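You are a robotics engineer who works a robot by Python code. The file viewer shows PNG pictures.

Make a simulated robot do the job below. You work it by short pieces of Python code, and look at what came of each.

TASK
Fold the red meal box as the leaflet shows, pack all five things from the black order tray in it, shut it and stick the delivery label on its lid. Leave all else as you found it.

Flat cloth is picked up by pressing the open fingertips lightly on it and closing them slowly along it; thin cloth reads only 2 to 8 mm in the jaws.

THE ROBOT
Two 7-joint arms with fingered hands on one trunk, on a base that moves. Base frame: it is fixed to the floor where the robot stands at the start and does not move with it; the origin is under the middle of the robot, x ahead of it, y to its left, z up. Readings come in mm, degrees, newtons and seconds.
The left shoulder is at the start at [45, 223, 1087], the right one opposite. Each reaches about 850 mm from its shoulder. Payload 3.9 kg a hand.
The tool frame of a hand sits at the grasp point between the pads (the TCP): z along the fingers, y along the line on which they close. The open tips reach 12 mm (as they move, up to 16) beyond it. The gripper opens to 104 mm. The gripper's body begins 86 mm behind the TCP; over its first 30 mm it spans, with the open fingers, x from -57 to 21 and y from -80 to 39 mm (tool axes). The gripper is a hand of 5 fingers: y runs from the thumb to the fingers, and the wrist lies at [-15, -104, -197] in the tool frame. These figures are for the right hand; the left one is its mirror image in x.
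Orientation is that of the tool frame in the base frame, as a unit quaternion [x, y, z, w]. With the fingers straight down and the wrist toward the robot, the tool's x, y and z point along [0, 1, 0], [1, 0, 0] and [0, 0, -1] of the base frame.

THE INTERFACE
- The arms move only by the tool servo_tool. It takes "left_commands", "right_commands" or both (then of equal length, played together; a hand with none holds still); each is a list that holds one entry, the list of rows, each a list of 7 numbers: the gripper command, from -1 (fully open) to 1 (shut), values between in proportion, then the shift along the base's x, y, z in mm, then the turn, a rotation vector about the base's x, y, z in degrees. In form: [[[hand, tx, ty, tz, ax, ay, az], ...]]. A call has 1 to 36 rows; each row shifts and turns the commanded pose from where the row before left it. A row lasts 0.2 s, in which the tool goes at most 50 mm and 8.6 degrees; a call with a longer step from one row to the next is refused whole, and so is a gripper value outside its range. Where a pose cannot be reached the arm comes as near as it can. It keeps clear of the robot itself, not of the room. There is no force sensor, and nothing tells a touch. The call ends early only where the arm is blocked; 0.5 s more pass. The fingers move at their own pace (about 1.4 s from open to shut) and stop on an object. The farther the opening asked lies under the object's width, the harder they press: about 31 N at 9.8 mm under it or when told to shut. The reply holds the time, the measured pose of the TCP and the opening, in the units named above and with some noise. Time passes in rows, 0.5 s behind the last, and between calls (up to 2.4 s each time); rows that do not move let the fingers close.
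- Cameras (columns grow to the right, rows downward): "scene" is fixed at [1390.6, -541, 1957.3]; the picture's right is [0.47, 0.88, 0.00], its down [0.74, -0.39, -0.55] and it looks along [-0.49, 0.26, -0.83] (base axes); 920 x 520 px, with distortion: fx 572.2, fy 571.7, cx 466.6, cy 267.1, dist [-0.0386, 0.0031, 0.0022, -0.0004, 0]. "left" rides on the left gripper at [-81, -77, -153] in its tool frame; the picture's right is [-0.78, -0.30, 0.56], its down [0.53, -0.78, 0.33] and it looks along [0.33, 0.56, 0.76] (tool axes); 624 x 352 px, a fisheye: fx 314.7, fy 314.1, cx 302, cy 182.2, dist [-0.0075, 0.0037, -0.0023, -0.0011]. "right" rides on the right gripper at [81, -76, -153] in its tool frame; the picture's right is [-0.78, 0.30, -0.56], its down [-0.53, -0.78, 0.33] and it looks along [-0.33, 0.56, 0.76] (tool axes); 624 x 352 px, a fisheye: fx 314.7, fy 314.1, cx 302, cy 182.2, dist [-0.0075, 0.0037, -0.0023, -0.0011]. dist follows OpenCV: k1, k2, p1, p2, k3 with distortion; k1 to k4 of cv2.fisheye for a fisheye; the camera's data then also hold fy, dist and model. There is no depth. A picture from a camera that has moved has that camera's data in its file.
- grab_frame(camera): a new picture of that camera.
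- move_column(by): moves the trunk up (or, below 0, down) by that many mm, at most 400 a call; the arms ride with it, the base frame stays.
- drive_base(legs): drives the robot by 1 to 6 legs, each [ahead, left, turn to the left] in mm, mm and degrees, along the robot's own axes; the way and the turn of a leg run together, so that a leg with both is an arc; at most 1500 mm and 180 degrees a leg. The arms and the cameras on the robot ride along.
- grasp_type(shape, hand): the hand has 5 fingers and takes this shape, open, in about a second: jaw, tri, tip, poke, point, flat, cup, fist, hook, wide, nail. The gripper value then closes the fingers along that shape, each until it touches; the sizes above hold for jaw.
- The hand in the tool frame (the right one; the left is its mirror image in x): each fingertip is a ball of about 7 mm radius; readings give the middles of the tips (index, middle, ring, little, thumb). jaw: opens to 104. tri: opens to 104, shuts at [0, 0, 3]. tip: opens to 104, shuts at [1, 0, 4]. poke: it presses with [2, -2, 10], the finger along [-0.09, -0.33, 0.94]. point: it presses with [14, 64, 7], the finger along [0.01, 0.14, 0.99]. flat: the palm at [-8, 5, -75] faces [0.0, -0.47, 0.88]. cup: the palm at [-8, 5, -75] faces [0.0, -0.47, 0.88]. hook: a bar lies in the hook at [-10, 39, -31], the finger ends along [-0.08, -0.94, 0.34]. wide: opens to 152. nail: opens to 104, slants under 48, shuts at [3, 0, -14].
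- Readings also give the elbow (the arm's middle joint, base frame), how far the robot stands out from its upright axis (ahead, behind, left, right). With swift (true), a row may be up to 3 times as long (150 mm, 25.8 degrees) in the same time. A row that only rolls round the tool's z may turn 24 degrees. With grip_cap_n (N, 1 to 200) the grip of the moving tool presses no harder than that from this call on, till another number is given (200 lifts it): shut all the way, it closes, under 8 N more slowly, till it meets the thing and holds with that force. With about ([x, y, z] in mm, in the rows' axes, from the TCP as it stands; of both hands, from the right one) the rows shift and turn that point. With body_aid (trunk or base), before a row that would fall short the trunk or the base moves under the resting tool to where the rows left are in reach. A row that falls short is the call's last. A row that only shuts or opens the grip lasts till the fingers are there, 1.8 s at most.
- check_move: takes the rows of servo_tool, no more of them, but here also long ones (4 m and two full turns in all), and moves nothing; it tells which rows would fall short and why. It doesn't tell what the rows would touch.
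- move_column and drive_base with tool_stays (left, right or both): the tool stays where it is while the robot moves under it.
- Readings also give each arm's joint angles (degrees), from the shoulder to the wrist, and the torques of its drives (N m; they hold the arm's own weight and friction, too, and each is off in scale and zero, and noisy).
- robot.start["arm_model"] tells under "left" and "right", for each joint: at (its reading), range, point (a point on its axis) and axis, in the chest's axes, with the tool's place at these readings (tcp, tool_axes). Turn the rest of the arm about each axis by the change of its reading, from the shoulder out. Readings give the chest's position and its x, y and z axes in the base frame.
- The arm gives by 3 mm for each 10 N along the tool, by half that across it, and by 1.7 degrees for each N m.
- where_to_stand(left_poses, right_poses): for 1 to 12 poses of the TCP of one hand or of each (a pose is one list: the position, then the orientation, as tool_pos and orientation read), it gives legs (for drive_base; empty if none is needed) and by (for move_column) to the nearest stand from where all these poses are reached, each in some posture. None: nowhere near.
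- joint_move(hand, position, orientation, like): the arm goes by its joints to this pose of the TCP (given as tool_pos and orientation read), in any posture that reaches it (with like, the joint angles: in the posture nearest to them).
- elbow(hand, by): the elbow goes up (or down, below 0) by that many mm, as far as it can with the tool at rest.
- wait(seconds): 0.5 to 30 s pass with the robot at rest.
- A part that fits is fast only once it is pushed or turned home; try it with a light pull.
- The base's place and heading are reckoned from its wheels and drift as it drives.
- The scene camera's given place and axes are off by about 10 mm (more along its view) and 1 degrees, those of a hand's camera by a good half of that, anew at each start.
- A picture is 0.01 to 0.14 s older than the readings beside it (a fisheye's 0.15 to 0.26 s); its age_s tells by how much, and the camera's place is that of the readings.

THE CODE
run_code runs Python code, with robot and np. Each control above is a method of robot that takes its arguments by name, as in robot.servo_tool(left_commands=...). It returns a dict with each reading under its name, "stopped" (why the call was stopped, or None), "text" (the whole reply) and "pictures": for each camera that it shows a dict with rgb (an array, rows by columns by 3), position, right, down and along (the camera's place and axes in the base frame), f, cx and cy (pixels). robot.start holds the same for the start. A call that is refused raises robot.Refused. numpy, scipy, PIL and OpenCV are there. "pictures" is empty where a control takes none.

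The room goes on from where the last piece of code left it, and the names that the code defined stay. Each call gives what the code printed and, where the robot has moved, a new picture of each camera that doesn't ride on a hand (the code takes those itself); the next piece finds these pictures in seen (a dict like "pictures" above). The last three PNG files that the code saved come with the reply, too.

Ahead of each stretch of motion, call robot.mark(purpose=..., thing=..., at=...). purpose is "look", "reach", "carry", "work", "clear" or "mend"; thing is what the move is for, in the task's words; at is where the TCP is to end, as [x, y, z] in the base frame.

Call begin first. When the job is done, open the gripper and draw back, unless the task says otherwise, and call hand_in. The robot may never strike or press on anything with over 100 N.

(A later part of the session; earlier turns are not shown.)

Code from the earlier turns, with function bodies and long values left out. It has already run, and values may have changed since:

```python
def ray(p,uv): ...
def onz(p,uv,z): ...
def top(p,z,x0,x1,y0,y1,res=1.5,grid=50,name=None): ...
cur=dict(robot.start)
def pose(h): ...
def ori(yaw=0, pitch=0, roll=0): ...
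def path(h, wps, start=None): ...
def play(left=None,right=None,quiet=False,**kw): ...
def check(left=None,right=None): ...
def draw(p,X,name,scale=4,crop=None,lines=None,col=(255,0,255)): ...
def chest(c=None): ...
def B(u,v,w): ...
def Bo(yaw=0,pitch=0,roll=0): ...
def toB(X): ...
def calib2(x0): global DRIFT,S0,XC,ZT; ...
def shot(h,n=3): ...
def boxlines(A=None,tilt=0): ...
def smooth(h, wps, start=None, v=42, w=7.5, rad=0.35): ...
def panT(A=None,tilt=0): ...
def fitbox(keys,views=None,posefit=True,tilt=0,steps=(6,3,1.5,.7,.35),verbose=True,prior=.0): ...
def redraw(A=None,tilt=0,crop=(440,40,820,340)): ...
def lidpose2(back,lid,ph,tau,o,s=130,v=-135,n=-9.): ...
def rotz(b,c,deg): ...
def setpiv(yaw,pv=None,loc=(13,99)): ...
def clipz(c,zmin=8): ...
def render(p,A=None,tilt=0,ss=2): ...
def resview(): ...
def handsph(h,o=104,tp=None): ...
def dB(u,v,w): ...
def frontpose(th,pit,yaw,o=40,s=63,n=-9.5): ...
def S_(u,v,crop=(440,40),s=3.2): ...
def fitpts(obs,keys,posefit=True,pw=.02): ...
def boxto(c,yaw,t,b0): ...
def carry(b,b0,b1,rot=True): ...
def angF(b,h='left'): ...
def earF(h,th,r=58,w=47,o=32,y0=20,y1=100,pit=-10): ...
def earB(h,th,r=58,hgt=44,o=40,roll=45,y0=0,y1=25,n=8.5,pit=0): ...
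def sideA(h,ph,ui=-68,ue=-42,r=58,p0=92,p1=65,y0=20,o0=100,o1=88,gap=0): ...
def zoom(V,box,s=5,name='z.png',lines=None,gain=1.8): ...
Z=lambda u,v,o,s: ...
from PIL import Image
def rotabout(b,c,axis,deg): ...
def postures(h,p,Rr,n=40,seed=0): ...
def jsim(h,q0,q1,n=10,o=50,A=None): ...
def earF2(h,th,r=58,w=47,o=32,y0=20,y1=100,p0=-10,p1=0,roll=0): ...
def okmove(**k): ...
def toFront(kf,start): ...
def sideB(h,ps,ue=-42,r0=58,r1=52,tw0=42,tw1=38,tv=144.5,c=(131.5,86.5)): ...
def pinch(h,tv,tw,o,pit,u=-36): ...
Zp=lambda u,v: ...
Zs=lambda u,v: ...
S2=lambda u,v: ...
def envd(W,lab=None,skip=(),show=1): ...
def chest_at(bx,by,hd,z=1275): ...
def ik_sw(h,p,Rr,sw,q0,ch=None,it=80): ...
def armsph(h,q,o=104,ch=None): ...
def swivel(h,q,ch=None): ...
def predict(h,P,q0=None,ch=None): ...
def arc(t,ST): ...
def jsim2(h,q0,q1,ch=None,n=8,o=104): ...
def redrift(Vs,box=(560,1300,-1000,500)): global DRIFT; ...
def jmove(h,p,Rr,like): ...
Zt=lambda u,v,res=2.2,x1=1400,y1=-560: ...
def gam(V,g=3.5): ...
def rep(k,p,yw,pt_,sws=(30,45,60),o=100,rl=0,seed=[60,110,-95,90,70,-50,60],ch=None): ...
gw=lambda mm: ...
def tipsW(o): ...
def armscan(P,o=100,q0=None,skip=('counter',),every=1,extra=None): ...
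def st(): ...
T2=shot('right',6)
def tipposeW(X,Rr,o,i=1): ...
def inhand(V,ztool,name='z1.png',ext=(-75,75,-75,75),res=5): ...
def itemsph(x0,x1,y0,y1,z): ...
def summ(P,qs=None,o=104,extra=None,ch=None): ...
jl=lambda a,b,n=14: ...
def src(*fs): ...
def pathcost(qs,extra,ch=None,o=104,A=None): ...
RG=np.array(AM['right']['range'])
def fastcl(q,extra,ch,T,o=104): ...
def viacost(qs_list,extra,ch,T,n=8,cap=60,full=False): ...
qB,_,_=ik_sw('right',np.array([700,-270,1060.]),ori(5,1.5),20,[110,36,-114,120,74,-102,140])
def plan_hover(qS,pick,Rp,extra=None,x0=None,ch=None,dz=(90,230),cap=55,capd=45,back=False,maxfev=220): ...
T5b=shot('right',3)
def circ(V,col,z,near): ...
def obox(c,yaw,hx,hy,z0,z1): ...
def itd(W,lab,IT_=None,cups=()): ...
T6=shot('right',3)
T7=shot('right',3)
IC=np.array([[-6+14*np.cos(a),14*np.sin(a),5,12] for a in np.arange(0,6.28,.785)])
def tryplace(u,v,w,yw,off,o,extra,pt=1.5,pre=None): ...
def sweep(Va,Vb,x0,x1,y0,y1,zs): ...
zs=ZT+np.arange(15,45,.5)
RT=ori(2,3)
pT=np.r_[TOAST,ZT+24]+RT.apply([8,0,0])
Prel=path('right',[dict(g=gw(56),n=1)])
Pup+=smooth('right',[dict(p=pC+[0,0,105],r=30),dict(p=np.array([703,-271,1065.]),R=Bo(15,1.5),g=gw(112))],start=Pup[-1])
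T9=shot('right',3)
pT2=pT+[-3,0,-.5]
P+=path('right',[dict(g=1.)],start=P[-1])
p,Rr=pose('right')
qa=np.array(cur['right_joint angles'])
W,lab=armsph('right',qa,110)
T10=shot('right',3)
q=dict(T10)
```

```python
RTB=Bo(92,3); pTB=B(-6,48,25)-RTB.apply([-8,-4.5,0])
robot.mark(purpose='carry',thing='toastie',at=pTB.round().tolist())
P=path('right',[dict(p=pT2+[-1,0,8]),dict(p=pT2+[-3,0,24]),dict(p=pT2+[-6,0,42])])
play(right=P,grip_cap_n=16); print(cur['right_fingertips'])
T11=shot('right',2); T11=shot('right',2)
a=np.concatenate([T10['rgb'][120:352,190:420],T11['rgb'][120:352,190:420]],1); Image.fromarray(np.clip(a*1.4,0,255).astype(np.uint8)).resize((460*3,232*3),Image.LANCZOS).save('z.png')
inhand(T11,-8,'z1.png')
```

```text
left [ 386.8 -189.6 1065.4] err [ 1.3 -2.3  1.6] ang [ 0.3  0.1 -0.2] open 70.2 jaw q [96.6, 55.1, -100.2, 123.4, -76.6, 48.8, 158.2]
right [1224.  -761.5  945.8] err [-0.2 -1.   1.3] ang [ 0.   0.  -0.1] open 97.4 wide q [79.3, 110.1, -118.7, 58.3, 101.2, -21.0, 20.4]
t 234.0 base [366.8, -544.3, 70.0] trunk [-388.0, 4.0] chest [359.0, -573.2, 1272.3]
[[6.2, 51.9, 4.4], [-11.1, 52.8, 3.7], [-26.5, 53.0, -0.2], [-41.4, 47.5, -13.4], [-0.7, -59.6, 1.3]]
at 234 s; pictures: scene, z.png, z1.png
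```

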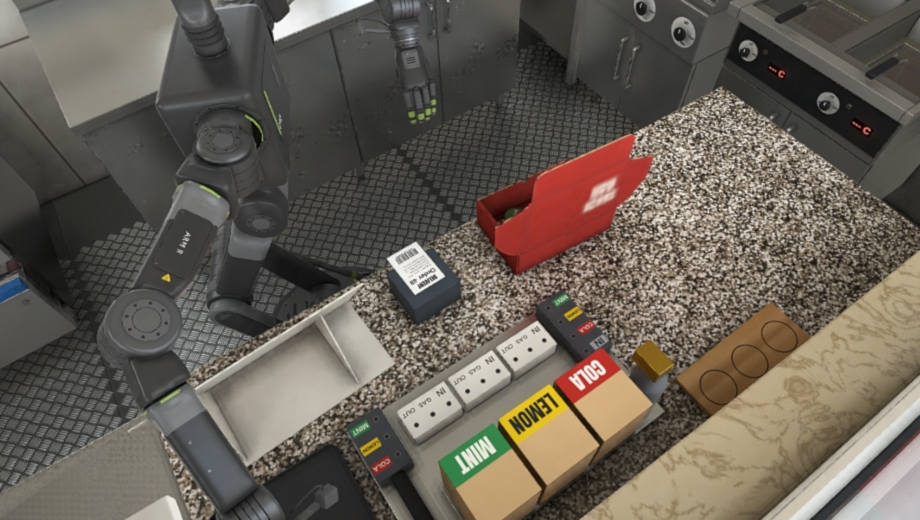

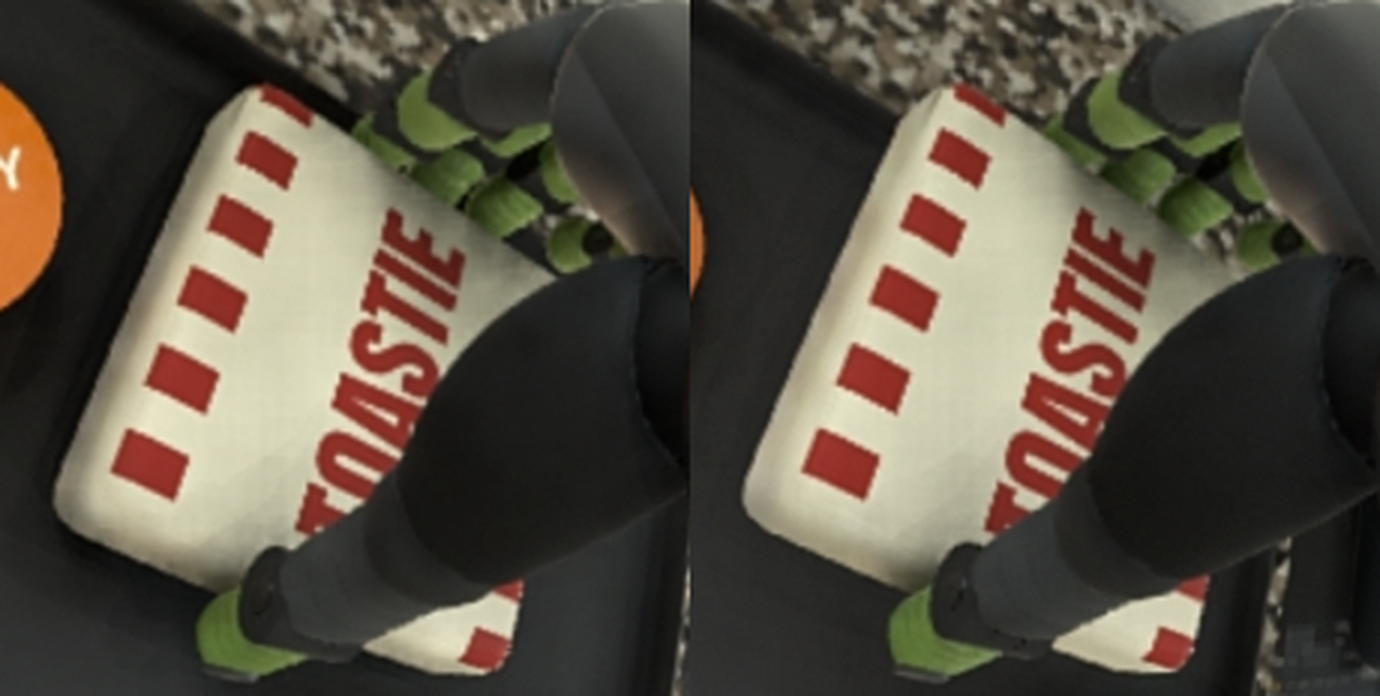

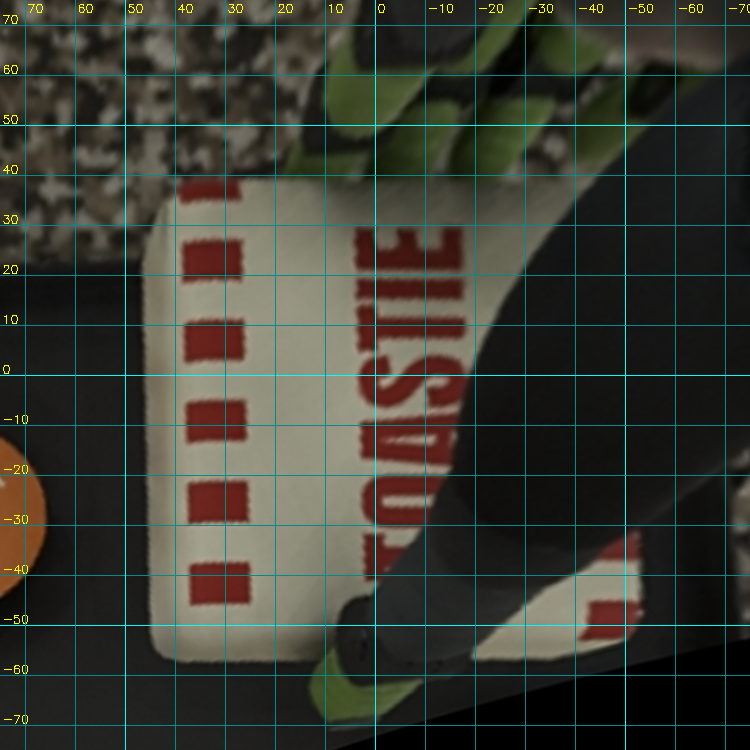

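```python
ITO=itemsph(-55,45,-56,45,11)
Pup=smooth('right',[dict(p=pT+[-35,15,125],R=ori(-8,3)),dict(p=np.array([1000,-590,1145.]),R=ori(-34,3))])
qs=predict('right',Pup); print(qs[-1].round(),pathcost(qs,ITO)[:2])
def bestB(qa,extra,cands,pt=1.5):
    best=None
    for pb,yb in cands:
        for sw in(8,14,20):
            qb,e,m=ik_sw('right',np.array(pb,float),Bo(yb,pt),sw,qB); c=viacost([qa,qb],extra,chest(),panT(None,0),n=12,full=True)
            if best is None or c[0]<best[0][0]: best=(c,pb,yb,qb)
    print(best[0][:6],best[1:]); return best
CB=[([703,-271,1065],20),([700,-280,1075],15),([695,-271,1075],30),([690,-260,1080],35),([700,-290,1085],15)]
best=bestB(qs[-1],ITO,CB,3)
if best[0][1]>35:
    r=play(right=Pup,grip_cap_n=16); print(cur['right_fingertips'])
    best=bestB(np.array(cur['right_joint angles']),ITO,CB,3)
    if not r['stopped'] and best[0][1]>35 and best[0][4]<46 and cur['right_opening']>93:
        jmove('right',np.array(best[1],float),Bo(best[2],3),best[3]); print(cur['right_fingertips'])
        V=shot('right',2); V=shot('right',2); q=dict(V); q['rgb']=np.clip(V['rgb']*1.4,0,255); draw(q,None,'r.png',2,lines=boxlines())
```

```text
[ 45. 125. -52. 124.  72. -91. 114.] ((67, 'leaflet', 'item', 8), 3)
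(np.float64(197.0959773130099), 36, np.float64(13.6), 498, 45, 8) ([690, -260, 1080], 35, array([ 100.4,   47.4, -101.6,  135.7,   58. , -103.4,  119.8]))
left [ 386.8 -189.4 1064.9] err [ 1.3 -2.1  1.1] ang [ 0.3  0.1 -0. ] open 70.2 jaw q [96.6, 54.9, -100.2, 123.4, -76.7, 48.8, 158.4]
right [1003.6 -591.1 1147. ] err [ 3.6 -1.1  2. ] ang [-0.3 -0.4  0.2] open 97.3 wide q [51.6, 123.1, -55.3, 124.0, 69.4, -94.6, 111.3]
t 236.3 base [366.8, -544.3, 70.0] trunk [-388.0, 4.0] chest [357.3, -571.4, 1274.3]
[[6.2, 51.9, 4.4], [-11.1, 52.8, 3.7], [-26.5, 53.0, -0.2], [-41.4, 47.5, -13.4], [-1.1, -60.2, 1.0]]
(np.float64(141.05872710692014), 42, np.float64(11.0), 483, 32, 7) ([695, -271, 1075], 30, array([  99.4,   47.8, -102.2,  136.7,   58.5, -106.1,  124.9]))
left [ 386.7 -188.4 1063.6] err [ 1.2 -1.1 -0.2] ang [ 0.2 -0.  -0. ] open 70.2 jaw q [96.2, 55.0, -99.8, 123.5, -76.9, 49.0, 158.5]
right [ 693.8 -270.  1075.7] err [-1.2  1.   0.7] ang [ 0.   0.2 -0.1] open 95.1 wide q [102.3, 47.3, -104.8, 137.1, 59.6, -104.7, 126.5]
t 239.5 base [366.8, -544.3, 70.0] trunk [-388.0, 4.0] chest [357.6, -570.8, 1274.5]
elbow [871.6, -471.8, 1321.9] swivel 10.0
[[4.1, 52.1, 3.9], [-11.1, 52.8, 3.7], [-26.5, 52.1, 0.6], [-41.4, 47.5, -13.4], [-1.1, -60.2, 1.0]]
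at 240 s; pictures: scene, r.png
```

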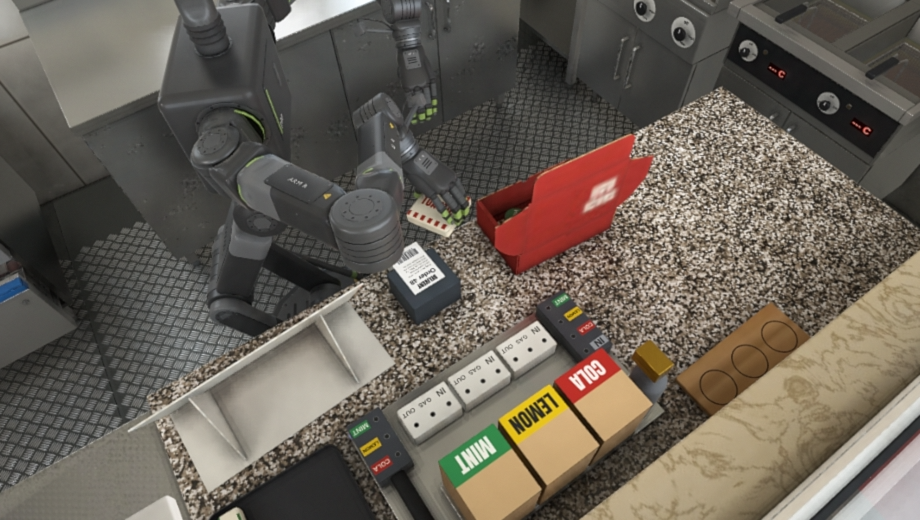

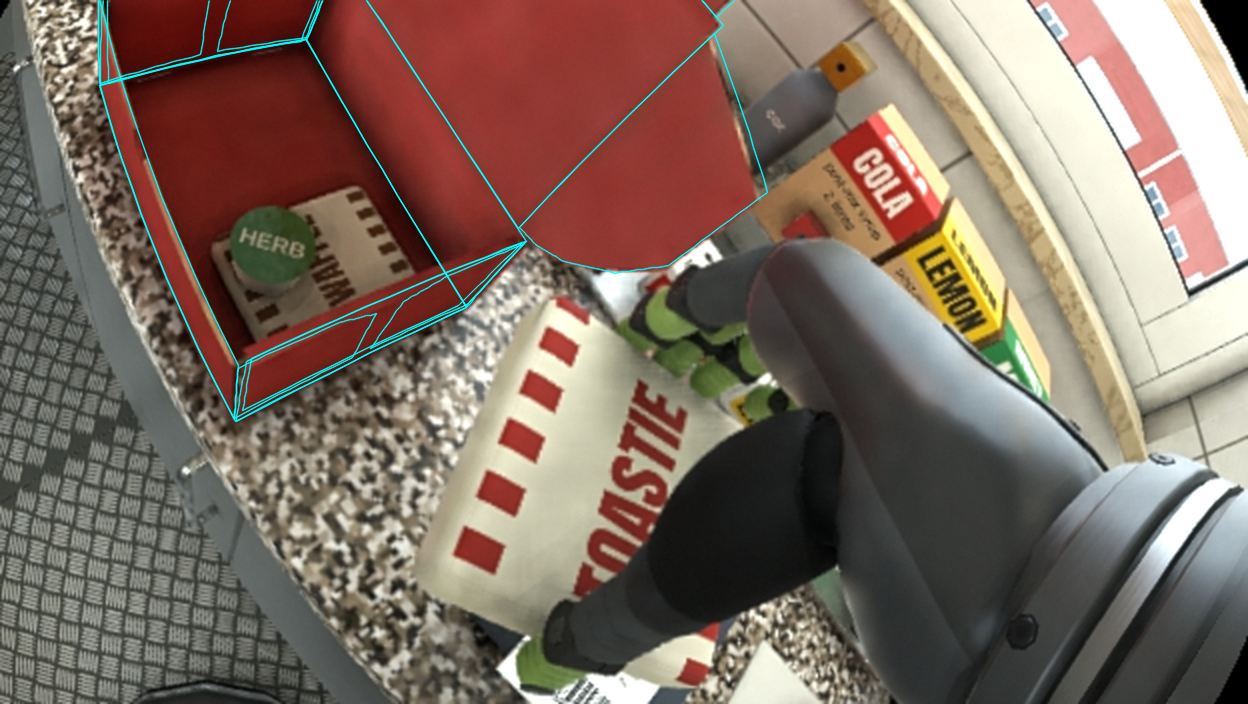

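```python
RTB=Bo(90,3); pTB=B(-10,46.5,0); pTB[2]=906
P=smooth('right',[dict(p=pTB+dB(-14,-110,135),R=Bo(72,3)),dict(p=pTB+dB(0,0,105),R=RTB,r=35),dict(p=pTB+[0,0,28])],v=38)
P+=path('right',[dict(p=pTB+[0,0,9]),dict(p=pTB)],start=P[-1])
qs=armscan(P,100,extra=ITO); ok=okmove(right=P); print(ok)
print([round(float(min(np.minimum(q-RG[:,0],RG[:,1]-q)))) for q in qs])
```

```text
0 [697, -240, 1069] [102, 47, -106, 132, 55, -98, 117] sw 10.0 d 291 (94, 'disp', 'item') (56.0, 'tip3', 'dustR')
1 [699, -209, 1064] [101, 47, -107, 128, 52, -90, 108] sw 11.0 d 315 (92, 'disp', 'item') (49.5, 'f3', 'dustR')
2 [700, -179, 1058] [100, 46, -107, 122, 51, -83, 100] sw 11.0 d 340 (101, 'disp', 'item') (50.8, 'f3', 'dustR')
3 [702, -148, 1052] [99, 45, -107, 116, 50, -75, 91] sw 12.0 d 367 (108, 'leaflet', 'upper') (51.8, 'f3', 'lid')
4 [704, -116, 1046] [98, 44, -108, 110, 51, -66, 82] sw 12.0 d 397 (106, 'leaflet', 'upper') (51.4, 'item', 'lid')
5 [707, -82, 1039] [97, 41, -108, 101, 54, -58, 72] sw 13.0 d 431 (105, 'leaflet', 'upper') (48.1, 'item', 'sideR')
6 [710, -48, 1030] [96, 38, -108, 92, 59, -50, 61] sw 14.0 d 468 (106, 'leaflet', 'upper') (47.6, 'item', 'front')
7 [714, -14, 1021] [94, 33, -108, 81, 67, -43, 47] sw 14.0 d 505 (109, 'leaflet', 'upper') (44.1, 'item', 'front')
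8 [717, 16, 1004] [91, 29, -107, 70, 76, -38, 33] sw 15.0 d 540 (111, 'leaflet', 'upper') (37.5, 'item', 'front')
9 [718, 24, 970] [87, 26, -107, 64, 77, -35, 29] sw 15.0 d 555 (105, 'leaflet', 'upper') (21.2, 'tip2', 'sideL')
10 [718, 24, 934] [83, 25, -108, 61, 76, -31, 29] sw 15.0 d 563 (98, 'leaflet', 'elbow') (18.2, 'f1', 'sideL')
11 [718, 24, 915] [81, 24, -108, 59, 75, -30, 28] sw 16.0 d 569 (96, 'leaflet', 'elbow') (17.0, 'f1', 'sideL')
12 [718, 24, 906] [80, 23, -108, 58, 75, -29, 28] sw 16.0 d 572 (95, 'leaflet', 'elbow') (17.0, 'f1', 'sideL')
(True, 'every row is in reach')
[12, 16, 22, 28, 34, 39, 39, 39, 40, 40, 39, 39, 39]
at 240 s; pictures: scene
```

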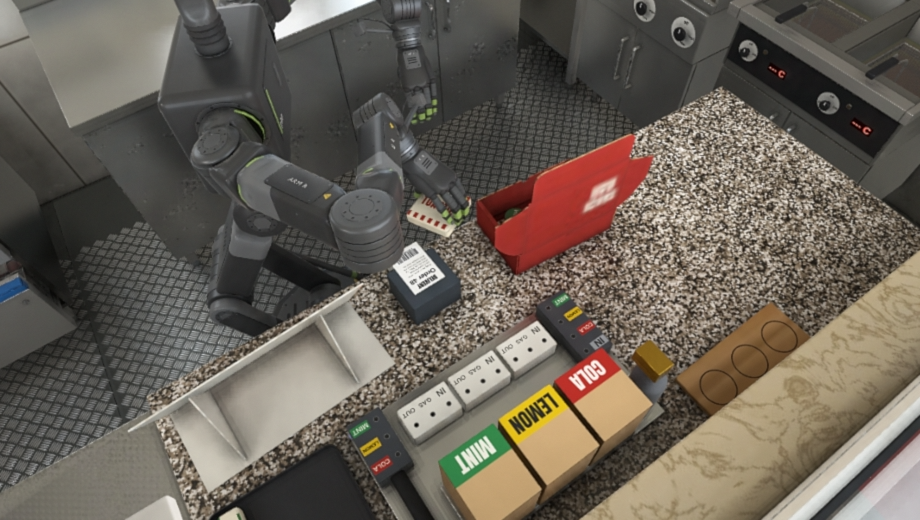

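```python
robot.mark(purpose='carry',thing='toastie',at=pTB.round().tolist())
play(right=P,grip_cap_n=16); print(cur['right_fingertips'])
V=shot('right',2); q=dict(V); q['rgb']=np.clip(V['rgb']*1.5,0,255); draw(q,None,'r.png',2,lines=boxlines())
```

```text
left [ 386.5 -189.2 1063.7] err [ 1.  -1.9 -0.1] ang [ 0.2 -0.1  0. ] open 70.2 jaw q [96.4, 55.1, -100.4, 123.7, -77.2, 48.5, 158.6]
right [717.7  25.9 908.2] err [-0.4  2.3  2.2] ang [-0.3 -0.  -0.2] open 94.6 wide q [80.0, 23.3, -107.2, 58.0, 74.0, -29.7, 28.3]
t 242.6 base [366.8, -544.3, 70.0] trunk [-388.0, 4.0] chest [357.4, -569.2, 1275.9]
[[6.7, 52.0, 4.7], [-11.1, 52.8, 3.7], [-26.5, 52.1, 0.6], [-41.4, 47.5, -13.4], [-0.8, -60.8, 1.1]]
at 243 s; pictures: scene, r.png
```

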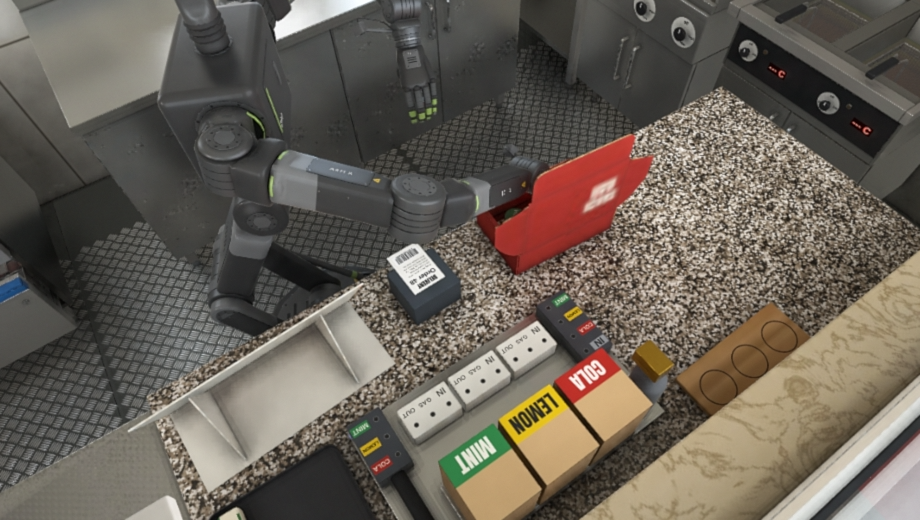

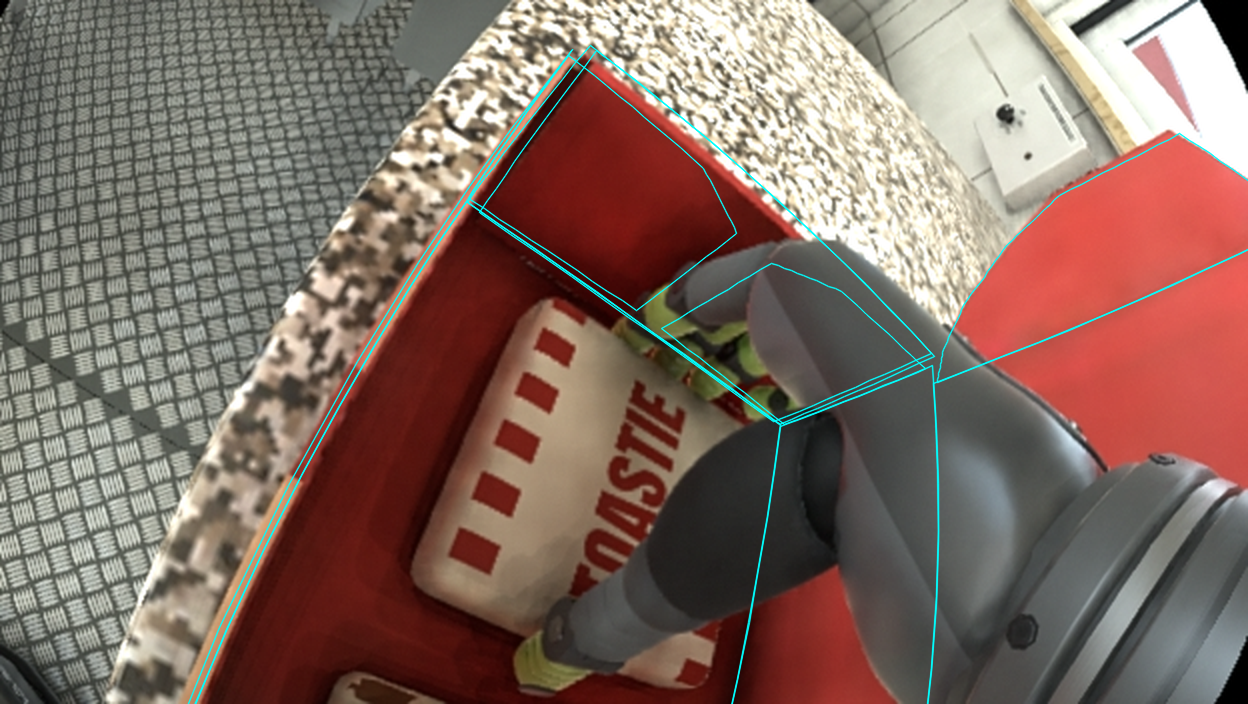

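```python
CURRY=np.array([1213,-677.5]); RK=ori(-15,1.5); pK=np.r_[CURRY,ZT+19]+RK.apply([4,0,0])
Prel=path('right',[dict(p=pTB+dB(0,-2,-1),g=gw(106))]); Prel+=path('right',[dict(p=pTB+dB(0,-4.5,-1),g=gw(112))],start=Prel[-1]); Prel+=[Prel[-1]]
p1=Prel[-1][0]
Pup=path('right',[dict(p=p1+[0,0,25])],start=Prel[-1])
Pup+=smooth('right',[dict(p=p1+[0,0,110],r=30),dict(p=p1+dB(-12,-130,145),R=Bo(62,2)),dict(p=np.array([700,-271,1068.]),R=Bo(22,1.5),g=gw(64))],start=Pup[-1])
qs=predict('right',Pup); qS=qs[-1]; print(qS.round(),pathcost(qs[2:],None)[:2])
o=plan_hover(qS,pK,RK); print(o[0].round(),o[1].as_euler('zyx',degrees=True).round(),o[2].round(),o[3:])
robot.mark(purpose='clear',thing='toastie',at=Pup[-1][0].round().tolist())
r=play(right=Prel); print(cur['right_fingertips'])
if cur['right_opening']>107:
    r=play(right=Pup)
    VT=shot('right',2); VT=shot('right',2); q=dict(VT); q['rgb']=np.clip(VT['rgb']*1.6,0,255); draw(q,None,'r.png',2,lines=boxlines())
    c=viacost([np.array(cur['right_joint angles']),o[2]],None,chest(),panT(None,0),n=14,full=True); print(c[:6])
    if not r['stopped'] and c[1]>40:
        robot.mark(purpose='reach',thing='CURRY sauce cup',at=pK.round().tolist())
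        jmove('right',o[0],o[1],o[2])
        P=smooth('right',[dict(p=pK+[-20,-5,125],R=ori(-18,1.5)),dict(p=pK+[0,0,56],R=RK,g=gw(63))]); P+=path('right',[dict(p=pK+[0,0,44])],start=P[-1])
        armscan(P+path('right',[dict(p=pK)],start=P[-1]),66); print(okmove(right=P))
```

```text
[ 102.   46. -107.  134.   63. -105.  133.] ((42, 'dustR', 'tip3', 7), 3)
[ 975. -514. 1128.] [-63.   1. 179.] [  52.  109.  -51.  126.   67. -103.  115.] ((52, np.float64(11.4), 391, 19, 12), array([ 44.,  96., -97.,  63.,  69., -27.,  84.]), (28, 'syrup', 'cam'))
left [ 386.8 -189.3 1063.6] err [ 1.3 -2.  -0.2] ang [ 0.2  0.1 -0.2] open 70.2 jaw q [96.4, 55.0, -100.4, 123.6, -77.1, 48.5, 158.5]
right [717.7  18.5 905.4] err [-0.5 -0.6  0.4] ang [-0.1 -0.  -0.2] open 106.1 wide q [80.0, 24.6, -107.5, 60.3, 71.9, -29.5, 30.6]
t 244.4 base [366.8, -544.3, 70.0] trunk [-388.0, 4.0] chest [357.7, -569.3, 1275.9]
[[6.2, 59.4, 3.5], [-11.0, 62.8, 2.0], [-26.8, 63.2, -2.2], [-42.9, 60.6, -22.1], [0.0, -63.6, -0.6]]
at 244 s; pictures: scene
```

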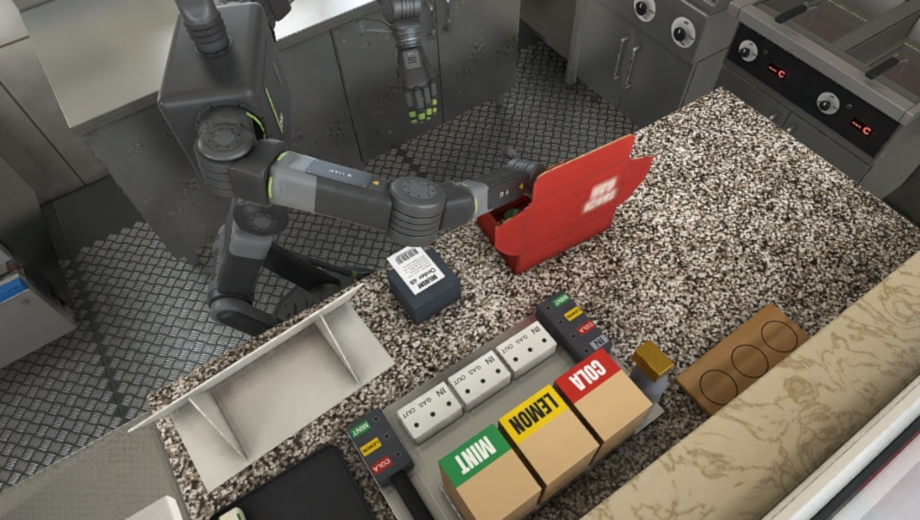

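```python
RK=ori(-8,1.5); pK=np.r_[CURRY,ZT+19]+RK.apply([4,0,0])
r=play(right=Pup)
VT=shot('right',2); VT=shot('right',2); q=dict(VT); q['rgb']=np.clip(VT['rgb']*1.6,0,255); draw(q,None,'r.png',2,lines=boxlines())
qa=np.array(cur['right_joint angles']); pH=np.array([985,-550,1130.]); RH=ori(-30,1.5)
qH,e,m=ik_sw('right',pH,RH,10,[60,118,-60,125,67,-100,112])
c=viacost([qa,qH],None,chest(),panT(None,0),n=14,full=True); print(qH.round(),c[:6])
if not r['stopped'] and c[1]>40:
    robot.mark(purpose='reach',thing='CURRY sauce cup',at=pK.round().tolist())
    jmove('right',pH,RH,qH)
    P=smooth('right',[dict(p=pK+[-40,-15,130],R=ori(-12,1.5)),dict(p=pK+[0,0,56],R=RK,g=gw(63))]); P+=path('right',[dict(p=pK+[0,0,44])],start=P[-1])
    armscan(P+path('right',[dict(p=pK)],start=P[-1]),66); print(okmove(right=P))
```

```text
left [ 386.  -187.9 1064.5] err [ 0.5 -0.6  0.7] ang [ 0.2  0.1 -0.2] open 70.2 jaw q [97.1, 54.9, -101.1, 123.4, -76.6, 48.2, 158.2]
right [ 701.9 -270.  1067.4] err [ 1.9  1.  -0.6] ang [0.1 0.1 0.2] open 63.6 wide q [102.9, 46.2, -107.1, 134.1, 63.0, -105.0, 132.6]
t 248.1 base [366.8, -544.3, 70.0] trunk [-388.0, 4.0] chest [356.6, -569.7, 1274.0]
[  57.  115.  -57.  126.   67. -100.  113.] (np.float64(83.81602719146193), 48, np.float64(11.2), 425, 20, 15)
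left [ 387.  -190.2 1064.7] err [ 1.5 -2.9  0.9] ang [0.3 0.1 0.1] open 70.2 jaw q [96.0, 55.0, -100.1, 123.4, -77.1, 48.7, 158.4]
right [ 985.8 -552.4 1129.7] err [ 0.8 -2.4 -0.3] ang [ 0.1 -0.   0.2] open 63.7 wide q [56.8, 115.4, -57.4, 126.2, 66.9, -99.5, 113.1]
t 251.1 base [366.8, -544.3, 70.0] trunk [-388.0, 4.0] chest [357.9, -573.3, 1275.5]
elbow [829.2, -806.9, 1354.2] swivel 11.0
0 [1016, -573, 1113] [57, 118, -63, 122, 64, -90, 107] sw 14.0 d 342 (105, 'leaflet', 'thumb') (313.1, 'cam', 'dustR')
1 [1047, -595, 1096] [57, 121, -69, 117, 62, -80, 101] sw 18.0 d 364 (95, 'syrup', 'f0') (335.7, 'cam', 'dustR')
2 [1078, -618, 1080] [57, 122, -75, 111, 60, -71, 95] sw 21.0 d 390 (100, 'syrup', 'f0') (361.3, 'cam', 'dustR')
3 [1109, -641, 1063] [58, 121, -80, 104, 60, -62, 88] sw 24.0 d 420 (103, 'manif', 'tip4') (389.3, 'cam', 'dustR')
4 [1140, -664, 1046] [58, 120, -84, 96, 62, -53, 81] sw 26.0 d 453 (90, 'manif', 'tip4') (419.5, 'cam', 'dustR')
5 [1170, -681, 1024] [59, 117, -89, 86, 65, -45, 73] sw 29.0 d 487 (82, 'manif', 'tip4') (446.1, 'cam', 'dustR')
6 [1194, -681, 990] [59, 111, -94, 78, 67, -38, 70] sw 33.0 d 515 (71, 'manif', 'tip4') (450.0, 'upper', 'dustR')
7 [1214, -674, 954] [59, 104, -99, 69, 71, -32, 67] sw 37.0 d 541 (45, 'syrup', 'cam') (450.0, 'upper', 'dustR')
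8 [1214, -674, 942] [59, 103, -101, 68, 70, -30, 69] sw 39.0 d 544 (40, 'syrup', 'cam') (450.0, 'upper', 'dustR')
9 [1214, -674, 898] [57, 98, -108, 63, 69, -23, 76] sw 48.0 d 557 (36, 'syrup', 'cam') (446.9, 'upper', 'dustR')
(True, 'every row is in reach')
at 251 s; pictures: scene, r.png
```

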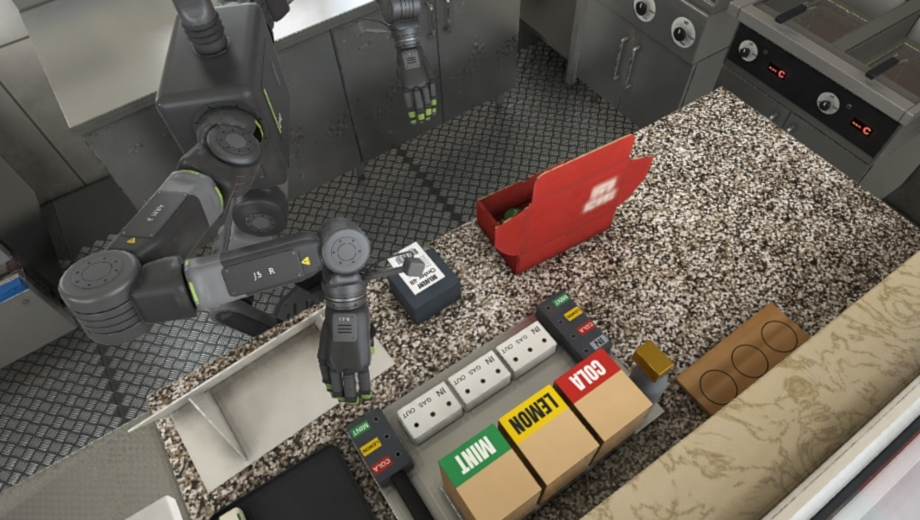

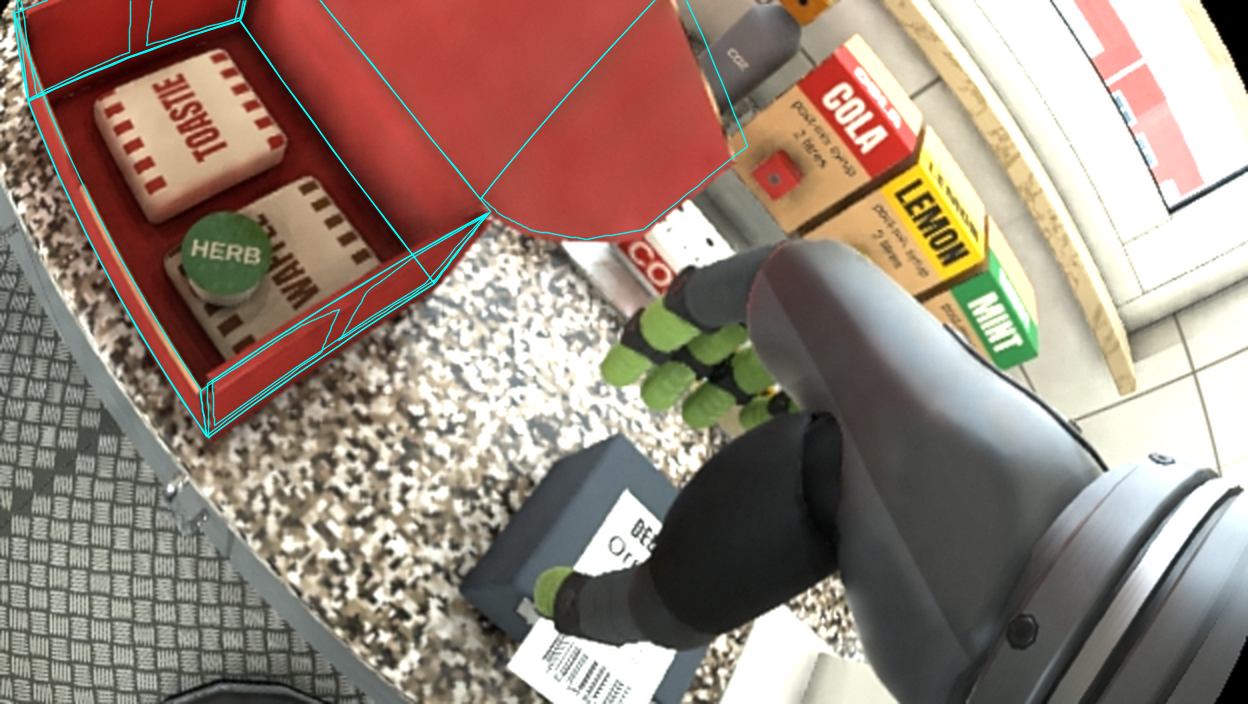

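```python
T12=shot('right',2)
for V_ in(T9,T10,T11,T12):
    try: print(circ(V_,'o',ZT+29,[1212,-676,ZT+29]))
    except Exception as e: print(e)
c9=circ(T9,'o',ZT+29,[1212,-676,ZT+29])[0][:2]; c10=circ(T10,'o',ZT+29,[1212,-676,ZT+29])[0][:2]; c12=circ(T12,'o',ZT+29,[1212,-676,ZT+29])[0][:2]
CURRY=(c9+c10)/2; pK=np.r_[CURRY,ZT+18.5]+RK.apply([4,0,0]); print(CURRY,c12)
if np.linalg.norm(c12-CURRY)<9:
    P=smooth('right',[dict(p=pK+[-40,-15,130],R=ori(-12,1.5)),dict(p=pK+[0,0,70],R=RK,g=gw(65),r=20),dict(p=pK+[0,0,36])],v=40)
    P+=path('right',[dict(p=pK+[0,0,18]),dict(p=pK+[0,0,6]),dict(p=pK)],start=P[-1]); P+=path('right',[dict(g=1.)],start=P[-1])
    play(right=P,grip_cap_n=9); print(cur['right_fingertips'])
    T13=shot('right',3); q=dict(T13); q['rgb']=np.clip(T13['rgb']*1.5,0,255); draw(q,None,'r.png',2)
zoom(VT,(20,10,210,190),6,'z.png',gain=2)
```

```text
(array([1213.3, -676.5,   25. ]), np.float64(0.11))
(array([1211.4, -676.8,   24.2]), np.float64(0.16))
(array([1210.9, -676.6,   24.5]), np.float64(0.31))
(array([1214.6, -674. ,   26.4]), np.float64(0.33))
[1212.3 -676.6] [1214.6 -674. ]
left [ 387.  -190.3 1064.9] err [ 1.5 -3.   1.1] ang [ 0.3  0.1 -0.1] open 70.2 jaw q [96.1, 55.1, -99.9, 123.4, -76.9, 48.8, 158.2]
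right [1214.6 -672.7  898.3] err [ 1.7 -0.   0.8] ang [-0.   0.2  0.1] open 37.6 wide q [54.9, 97.9, -106.2, 63.9, 70.0, -23.1, 75.5]
t 256.1 base [366.8, -544.3, 70.0] trunk [-388.0, 4.0] chest [358.7, -573.4, 1274.7]
[[7.1, 24.8, 4.8], [-10.8, 25.9, 3.9], [-27.7, 19.2, -0.3], [-43.5, 22.3, -12.0], [0.7, -28.0, 3.3]]
at 256 s; pictures: scene, r.png, z.png
```

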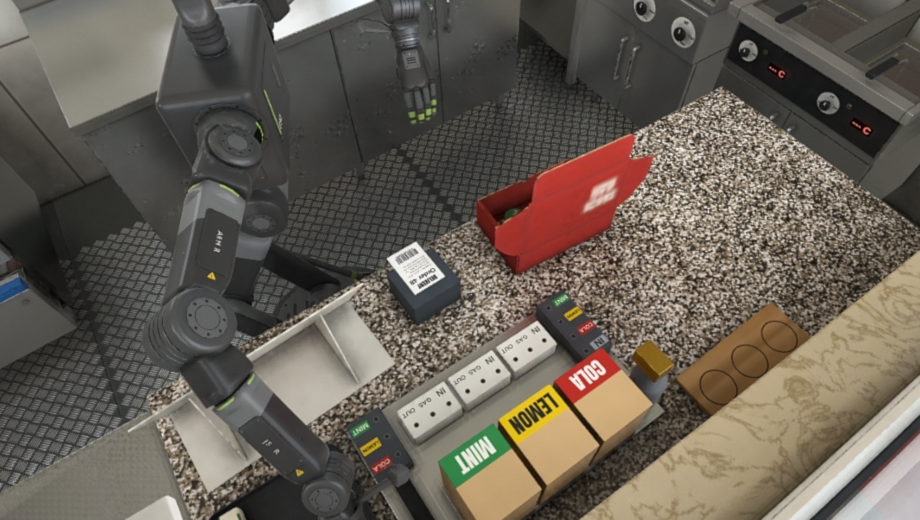

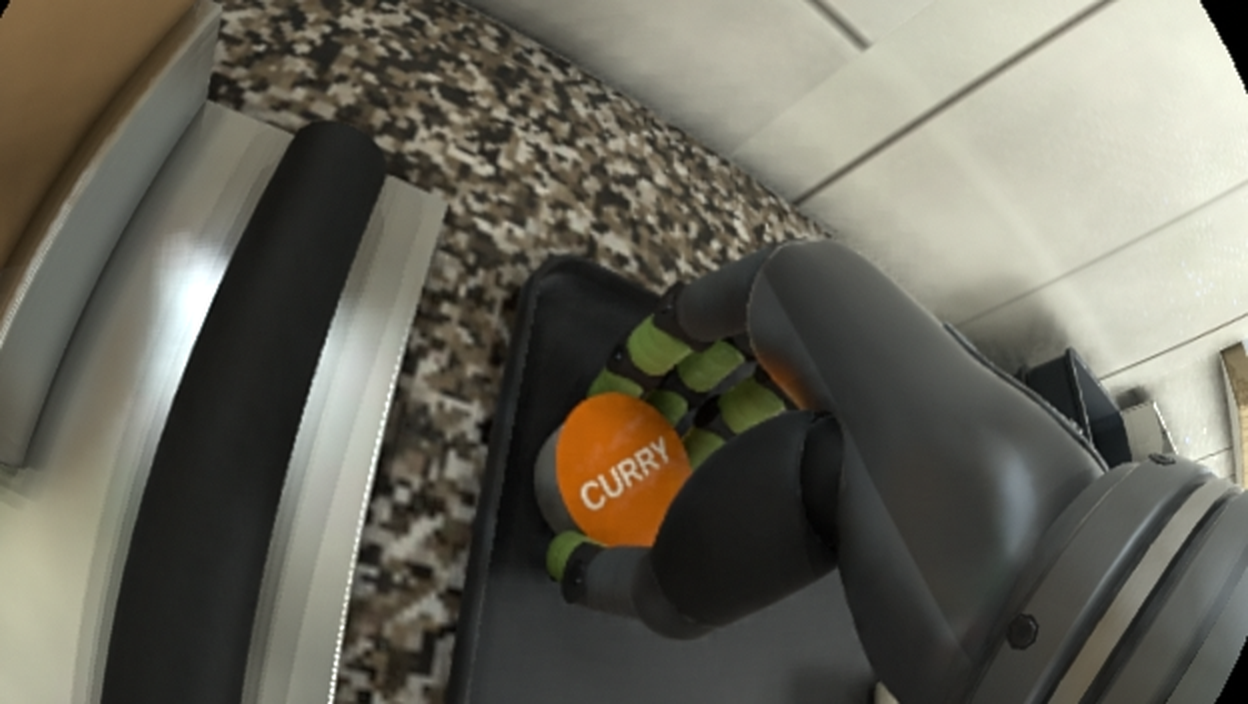

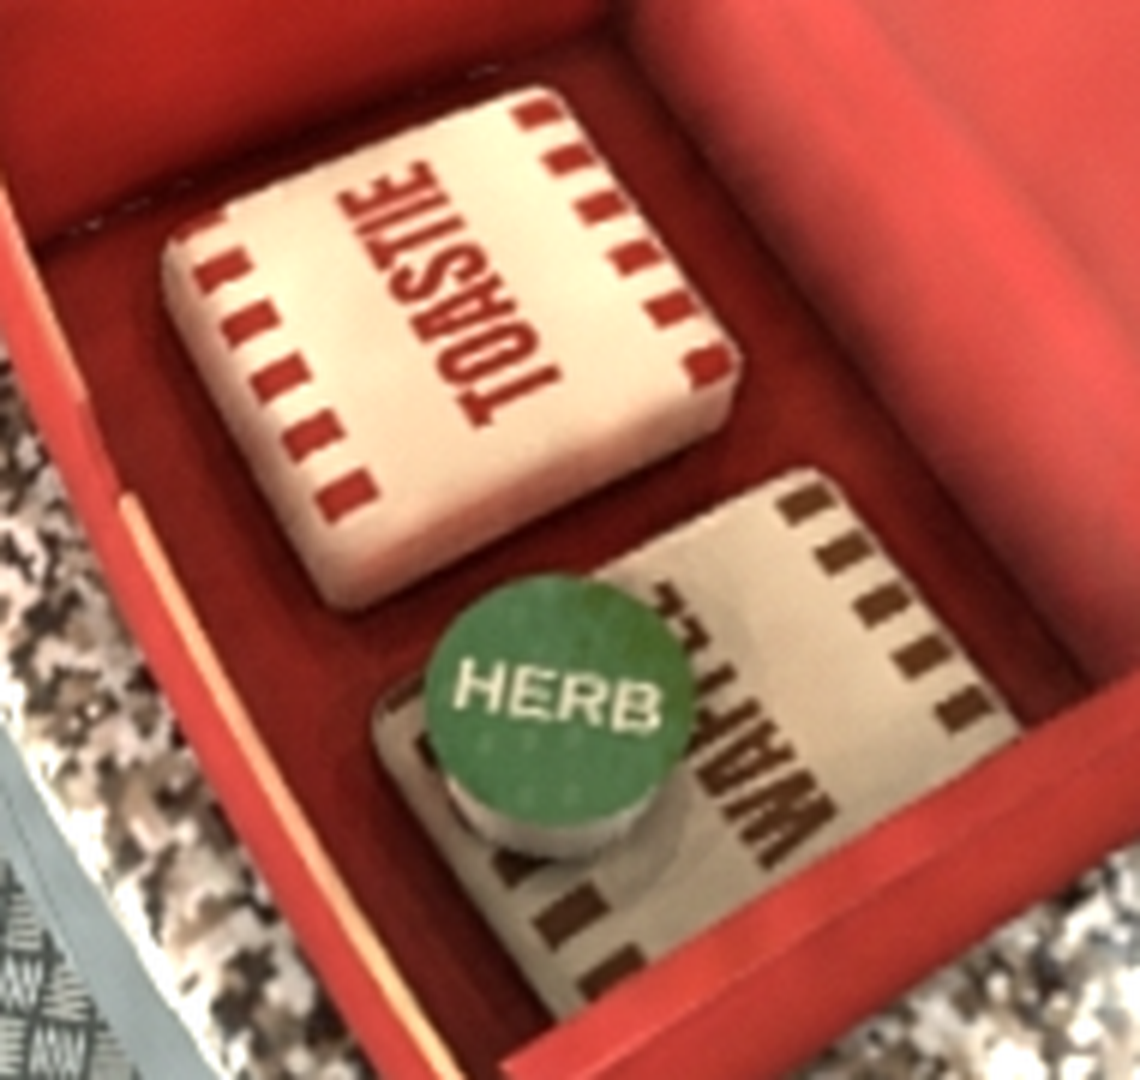

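```python
c=B(-20,45,0); print(c)
print(sweep(V,VT,c[0]-25,c[0]+12,c[1]-35,c[1]+40,zs))
Zt=lambda u,v: Z(u,v,(20,10),6)
for uv in((548,80),(745,358),(335,548),(165,240)): print([toB(onz(VT,Zt(*uv),ZT+h))[0].round().tolist() for h in(30,34)])
b=onz(VT,Zt(728,425),ZT+6)[0]; r_=ray(VT,Zt(742,358))[0]; o_=VT['position']; t=np.dot(b[:2]-o_[:2],r_[:2])/np.dot(r_[:2],r_[:2]); print(o_[2]+t*r_[2]-ZT)
for h in(47,50,53): x=circ(VT,'g',ZT+h,B(-30,-63,50))[0]; print(h,toB(np.r_[x[:2],0]).round(),x[2])
```

```text
[708.1  21.9 880.2]
(np.float64(44.5), 0.47)
[[45.0, 85.0, 29.0], [43.0, 81.0, 33.0]]
[[47.0, -9.0, 29.0], [44.0, -12.0, 33.0]]
[[-49.0, -9.0, 29.0], [-50.0, -12.0, 33.0]]
[[-50.0, 81.0, 29.0], [-51.0, 77.0, 33.0]]
28.48921719021814
47 [ -33.  -68. -880.] 22.6
50 [ -34.  -69. -880.] 22.4
53 [ -35.  -71. -880.] 22.1
at 256 s; pictures: none, as the robot has not moved
```

```python
RKB=Bo(75,1.5); pKB=B(-28,54,0)-RKB.apply([-6,-1,0]); pKB[2]=926.5
robot.mark(purpose='carry',thing='CURRY sauce cup',at=pKB.round().tolist())
Pup=path('right',[dict(p=pK+[0,0,10]),dict(p=pK+[0,-1,35])])
Pup+=smooth('right',[dict(p=pK+[-40,-12,135],R=ori(-12,1.5)),dict(p=np.array([990,-560,1135.]),R=ori(-30,1.5))],start=Pup[-1])
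qs=predict('right',Pup); print(qs[-1].round(),pathcost(qs[2:],IC)[:2])
r=play(right=Pup,grip_cap_n=9); print(cur['right_fingertips'])
best=bestB(np.array(cur['right_joint angles']),IC,CB,1.5)
if not r['stopped'] and best[0][1]>35 and best[0][4]<46 and cur['right_opening']>33:
    r=jmove('right',np.array(best[1],float),Bo(best[2],1.5),best[3]); print(cur['right_fingertips'])
    P=smooth('right',[dict(p=pKB+dB(0,-110,115),R=Bo(62,1.5)),dict(p=pKB+dB(0,0,85),R=RKB,r=35),dict(p=pKB+[0,0,26])],v=38)
    P+=path('right',[dict(p=pKB+[0,0,8]),dict(p=pKB)],start=P[-1])
    pc=pathcost(predict('right',P),IC,o=50); ok=okmove(right=P); print(pc[:2],ok)
    if ok[0] and pc[0][0]>5 and not r['stopped'] and cur['right_opening']>33:
        play(right=P,grip_cap_n=9); print(cur['right_fingertips'])
    V=shot('right',2); q=dict(V); q['rgb']=np.clip(V['rgb']*1.5,0,255); draw(q,None,'r.png',2,lines=boxlines())
```

```text
[ 56. 117. -56. 125.  68. -98. 112.] ((50, 'manif', 'tip4', 0), 1)
left [ 386.9 -190.4 1064.9] err [ 1.4 -3.1  1.1] ang [ 0.3  0.1 -0.1] open 70.2 jaw q [96.3, 55.0, -99.8, 123.4, -76.8, 49.0, 158.4]
right [ 990.  -560.5 1134.5] err [ 0.  -0.5 -0.5] ang [-0.   0.3  0.3] open 37.9 wide q [55.3, 117.9, -56.0, 125.5, 68.5, -97.6, 111.0]
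t 259.6 base [366.8, -544.3, 70.0] trunk [-388.0, 4.0] chest [357.5, -573.1, 1273.3]
[[6.1, 25.0, 4.6], [-10.8, 25.9, 3.9], [-27.7, 19.2, -0.3], [-43.5, 22.3, -12.0], [0.7, -28.0, 3.3]]
(np.float64(103.86641085540806), 43, np.float64(13.6), 440, 24, 11) ([703, -271, 1065], 20, array([ 105.4,   44.6, -110.2,  132.5,   65. , -103.6,  135. ]))
left [ 385.5 -188.6 1063.3] err [ 0.  -1.3 -0.5] ang [ 0.2 -0.  -0.1] open 70.2 jaw q [96.3, 55.0, -99.9, 123.4, -76.8, 48.9, 158.4]
right [ 703.3 -270.8 1065.2] err [0.3 0.2 0.2] ang [ 0.1  0.3 -0.1] open 37.9 wide q [102.6, 45.7, -107.1, 133.5, 64.0, -105.8, 134.7]
t 263.5 base [366.8, -544.3, 70.0] trunk [-388.0, 4.0] chest [357.8, -571.3, 1274.5]
elbow [869.0, -460.6, 1321.3] swivel 12.0
[[6.1, 25.0, 4.6], [-10.8, 25.9, 3.9], [-27.7, 19.2, -0.3], [-43.5, 22.3, -12.0], [0.7, -28.0, 3.3]]
((29, 'front', 'thumb', 11), 1) (True, 'every row is in reach')
left [ 385.8 -188.5 1063.3] err [ 0.3 -1.2 -0.5] ang [ 0.2 -0.   0.1] open 70.2 jaw q [96.5, 55.1, -99.9, 123.7, -76.9, 49.0, 158.6]
right [693.9  33.3 926.8] err [-0.5  0.1  0.3] ang [ 0.1 -0.1  0.1] open 37.6 wide q [83.7, 19.2, -109.2, 61.7, 60.4, -41.1, 57.5]
t 266.3 base [366.8, -544.3, 70.0] trunk [-388.0, 4.0] chest [357.0, -569.1, 1274.1]
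[[6.1, 25.0, 4.6], [-10.7, 25.1, 4.4], [-27.7, 19.2, -0.3], [-43.5, 22.3, -12.0], [0.7, -28.0, 3.3]]
at 266 s; pictures: scene, r.png
```

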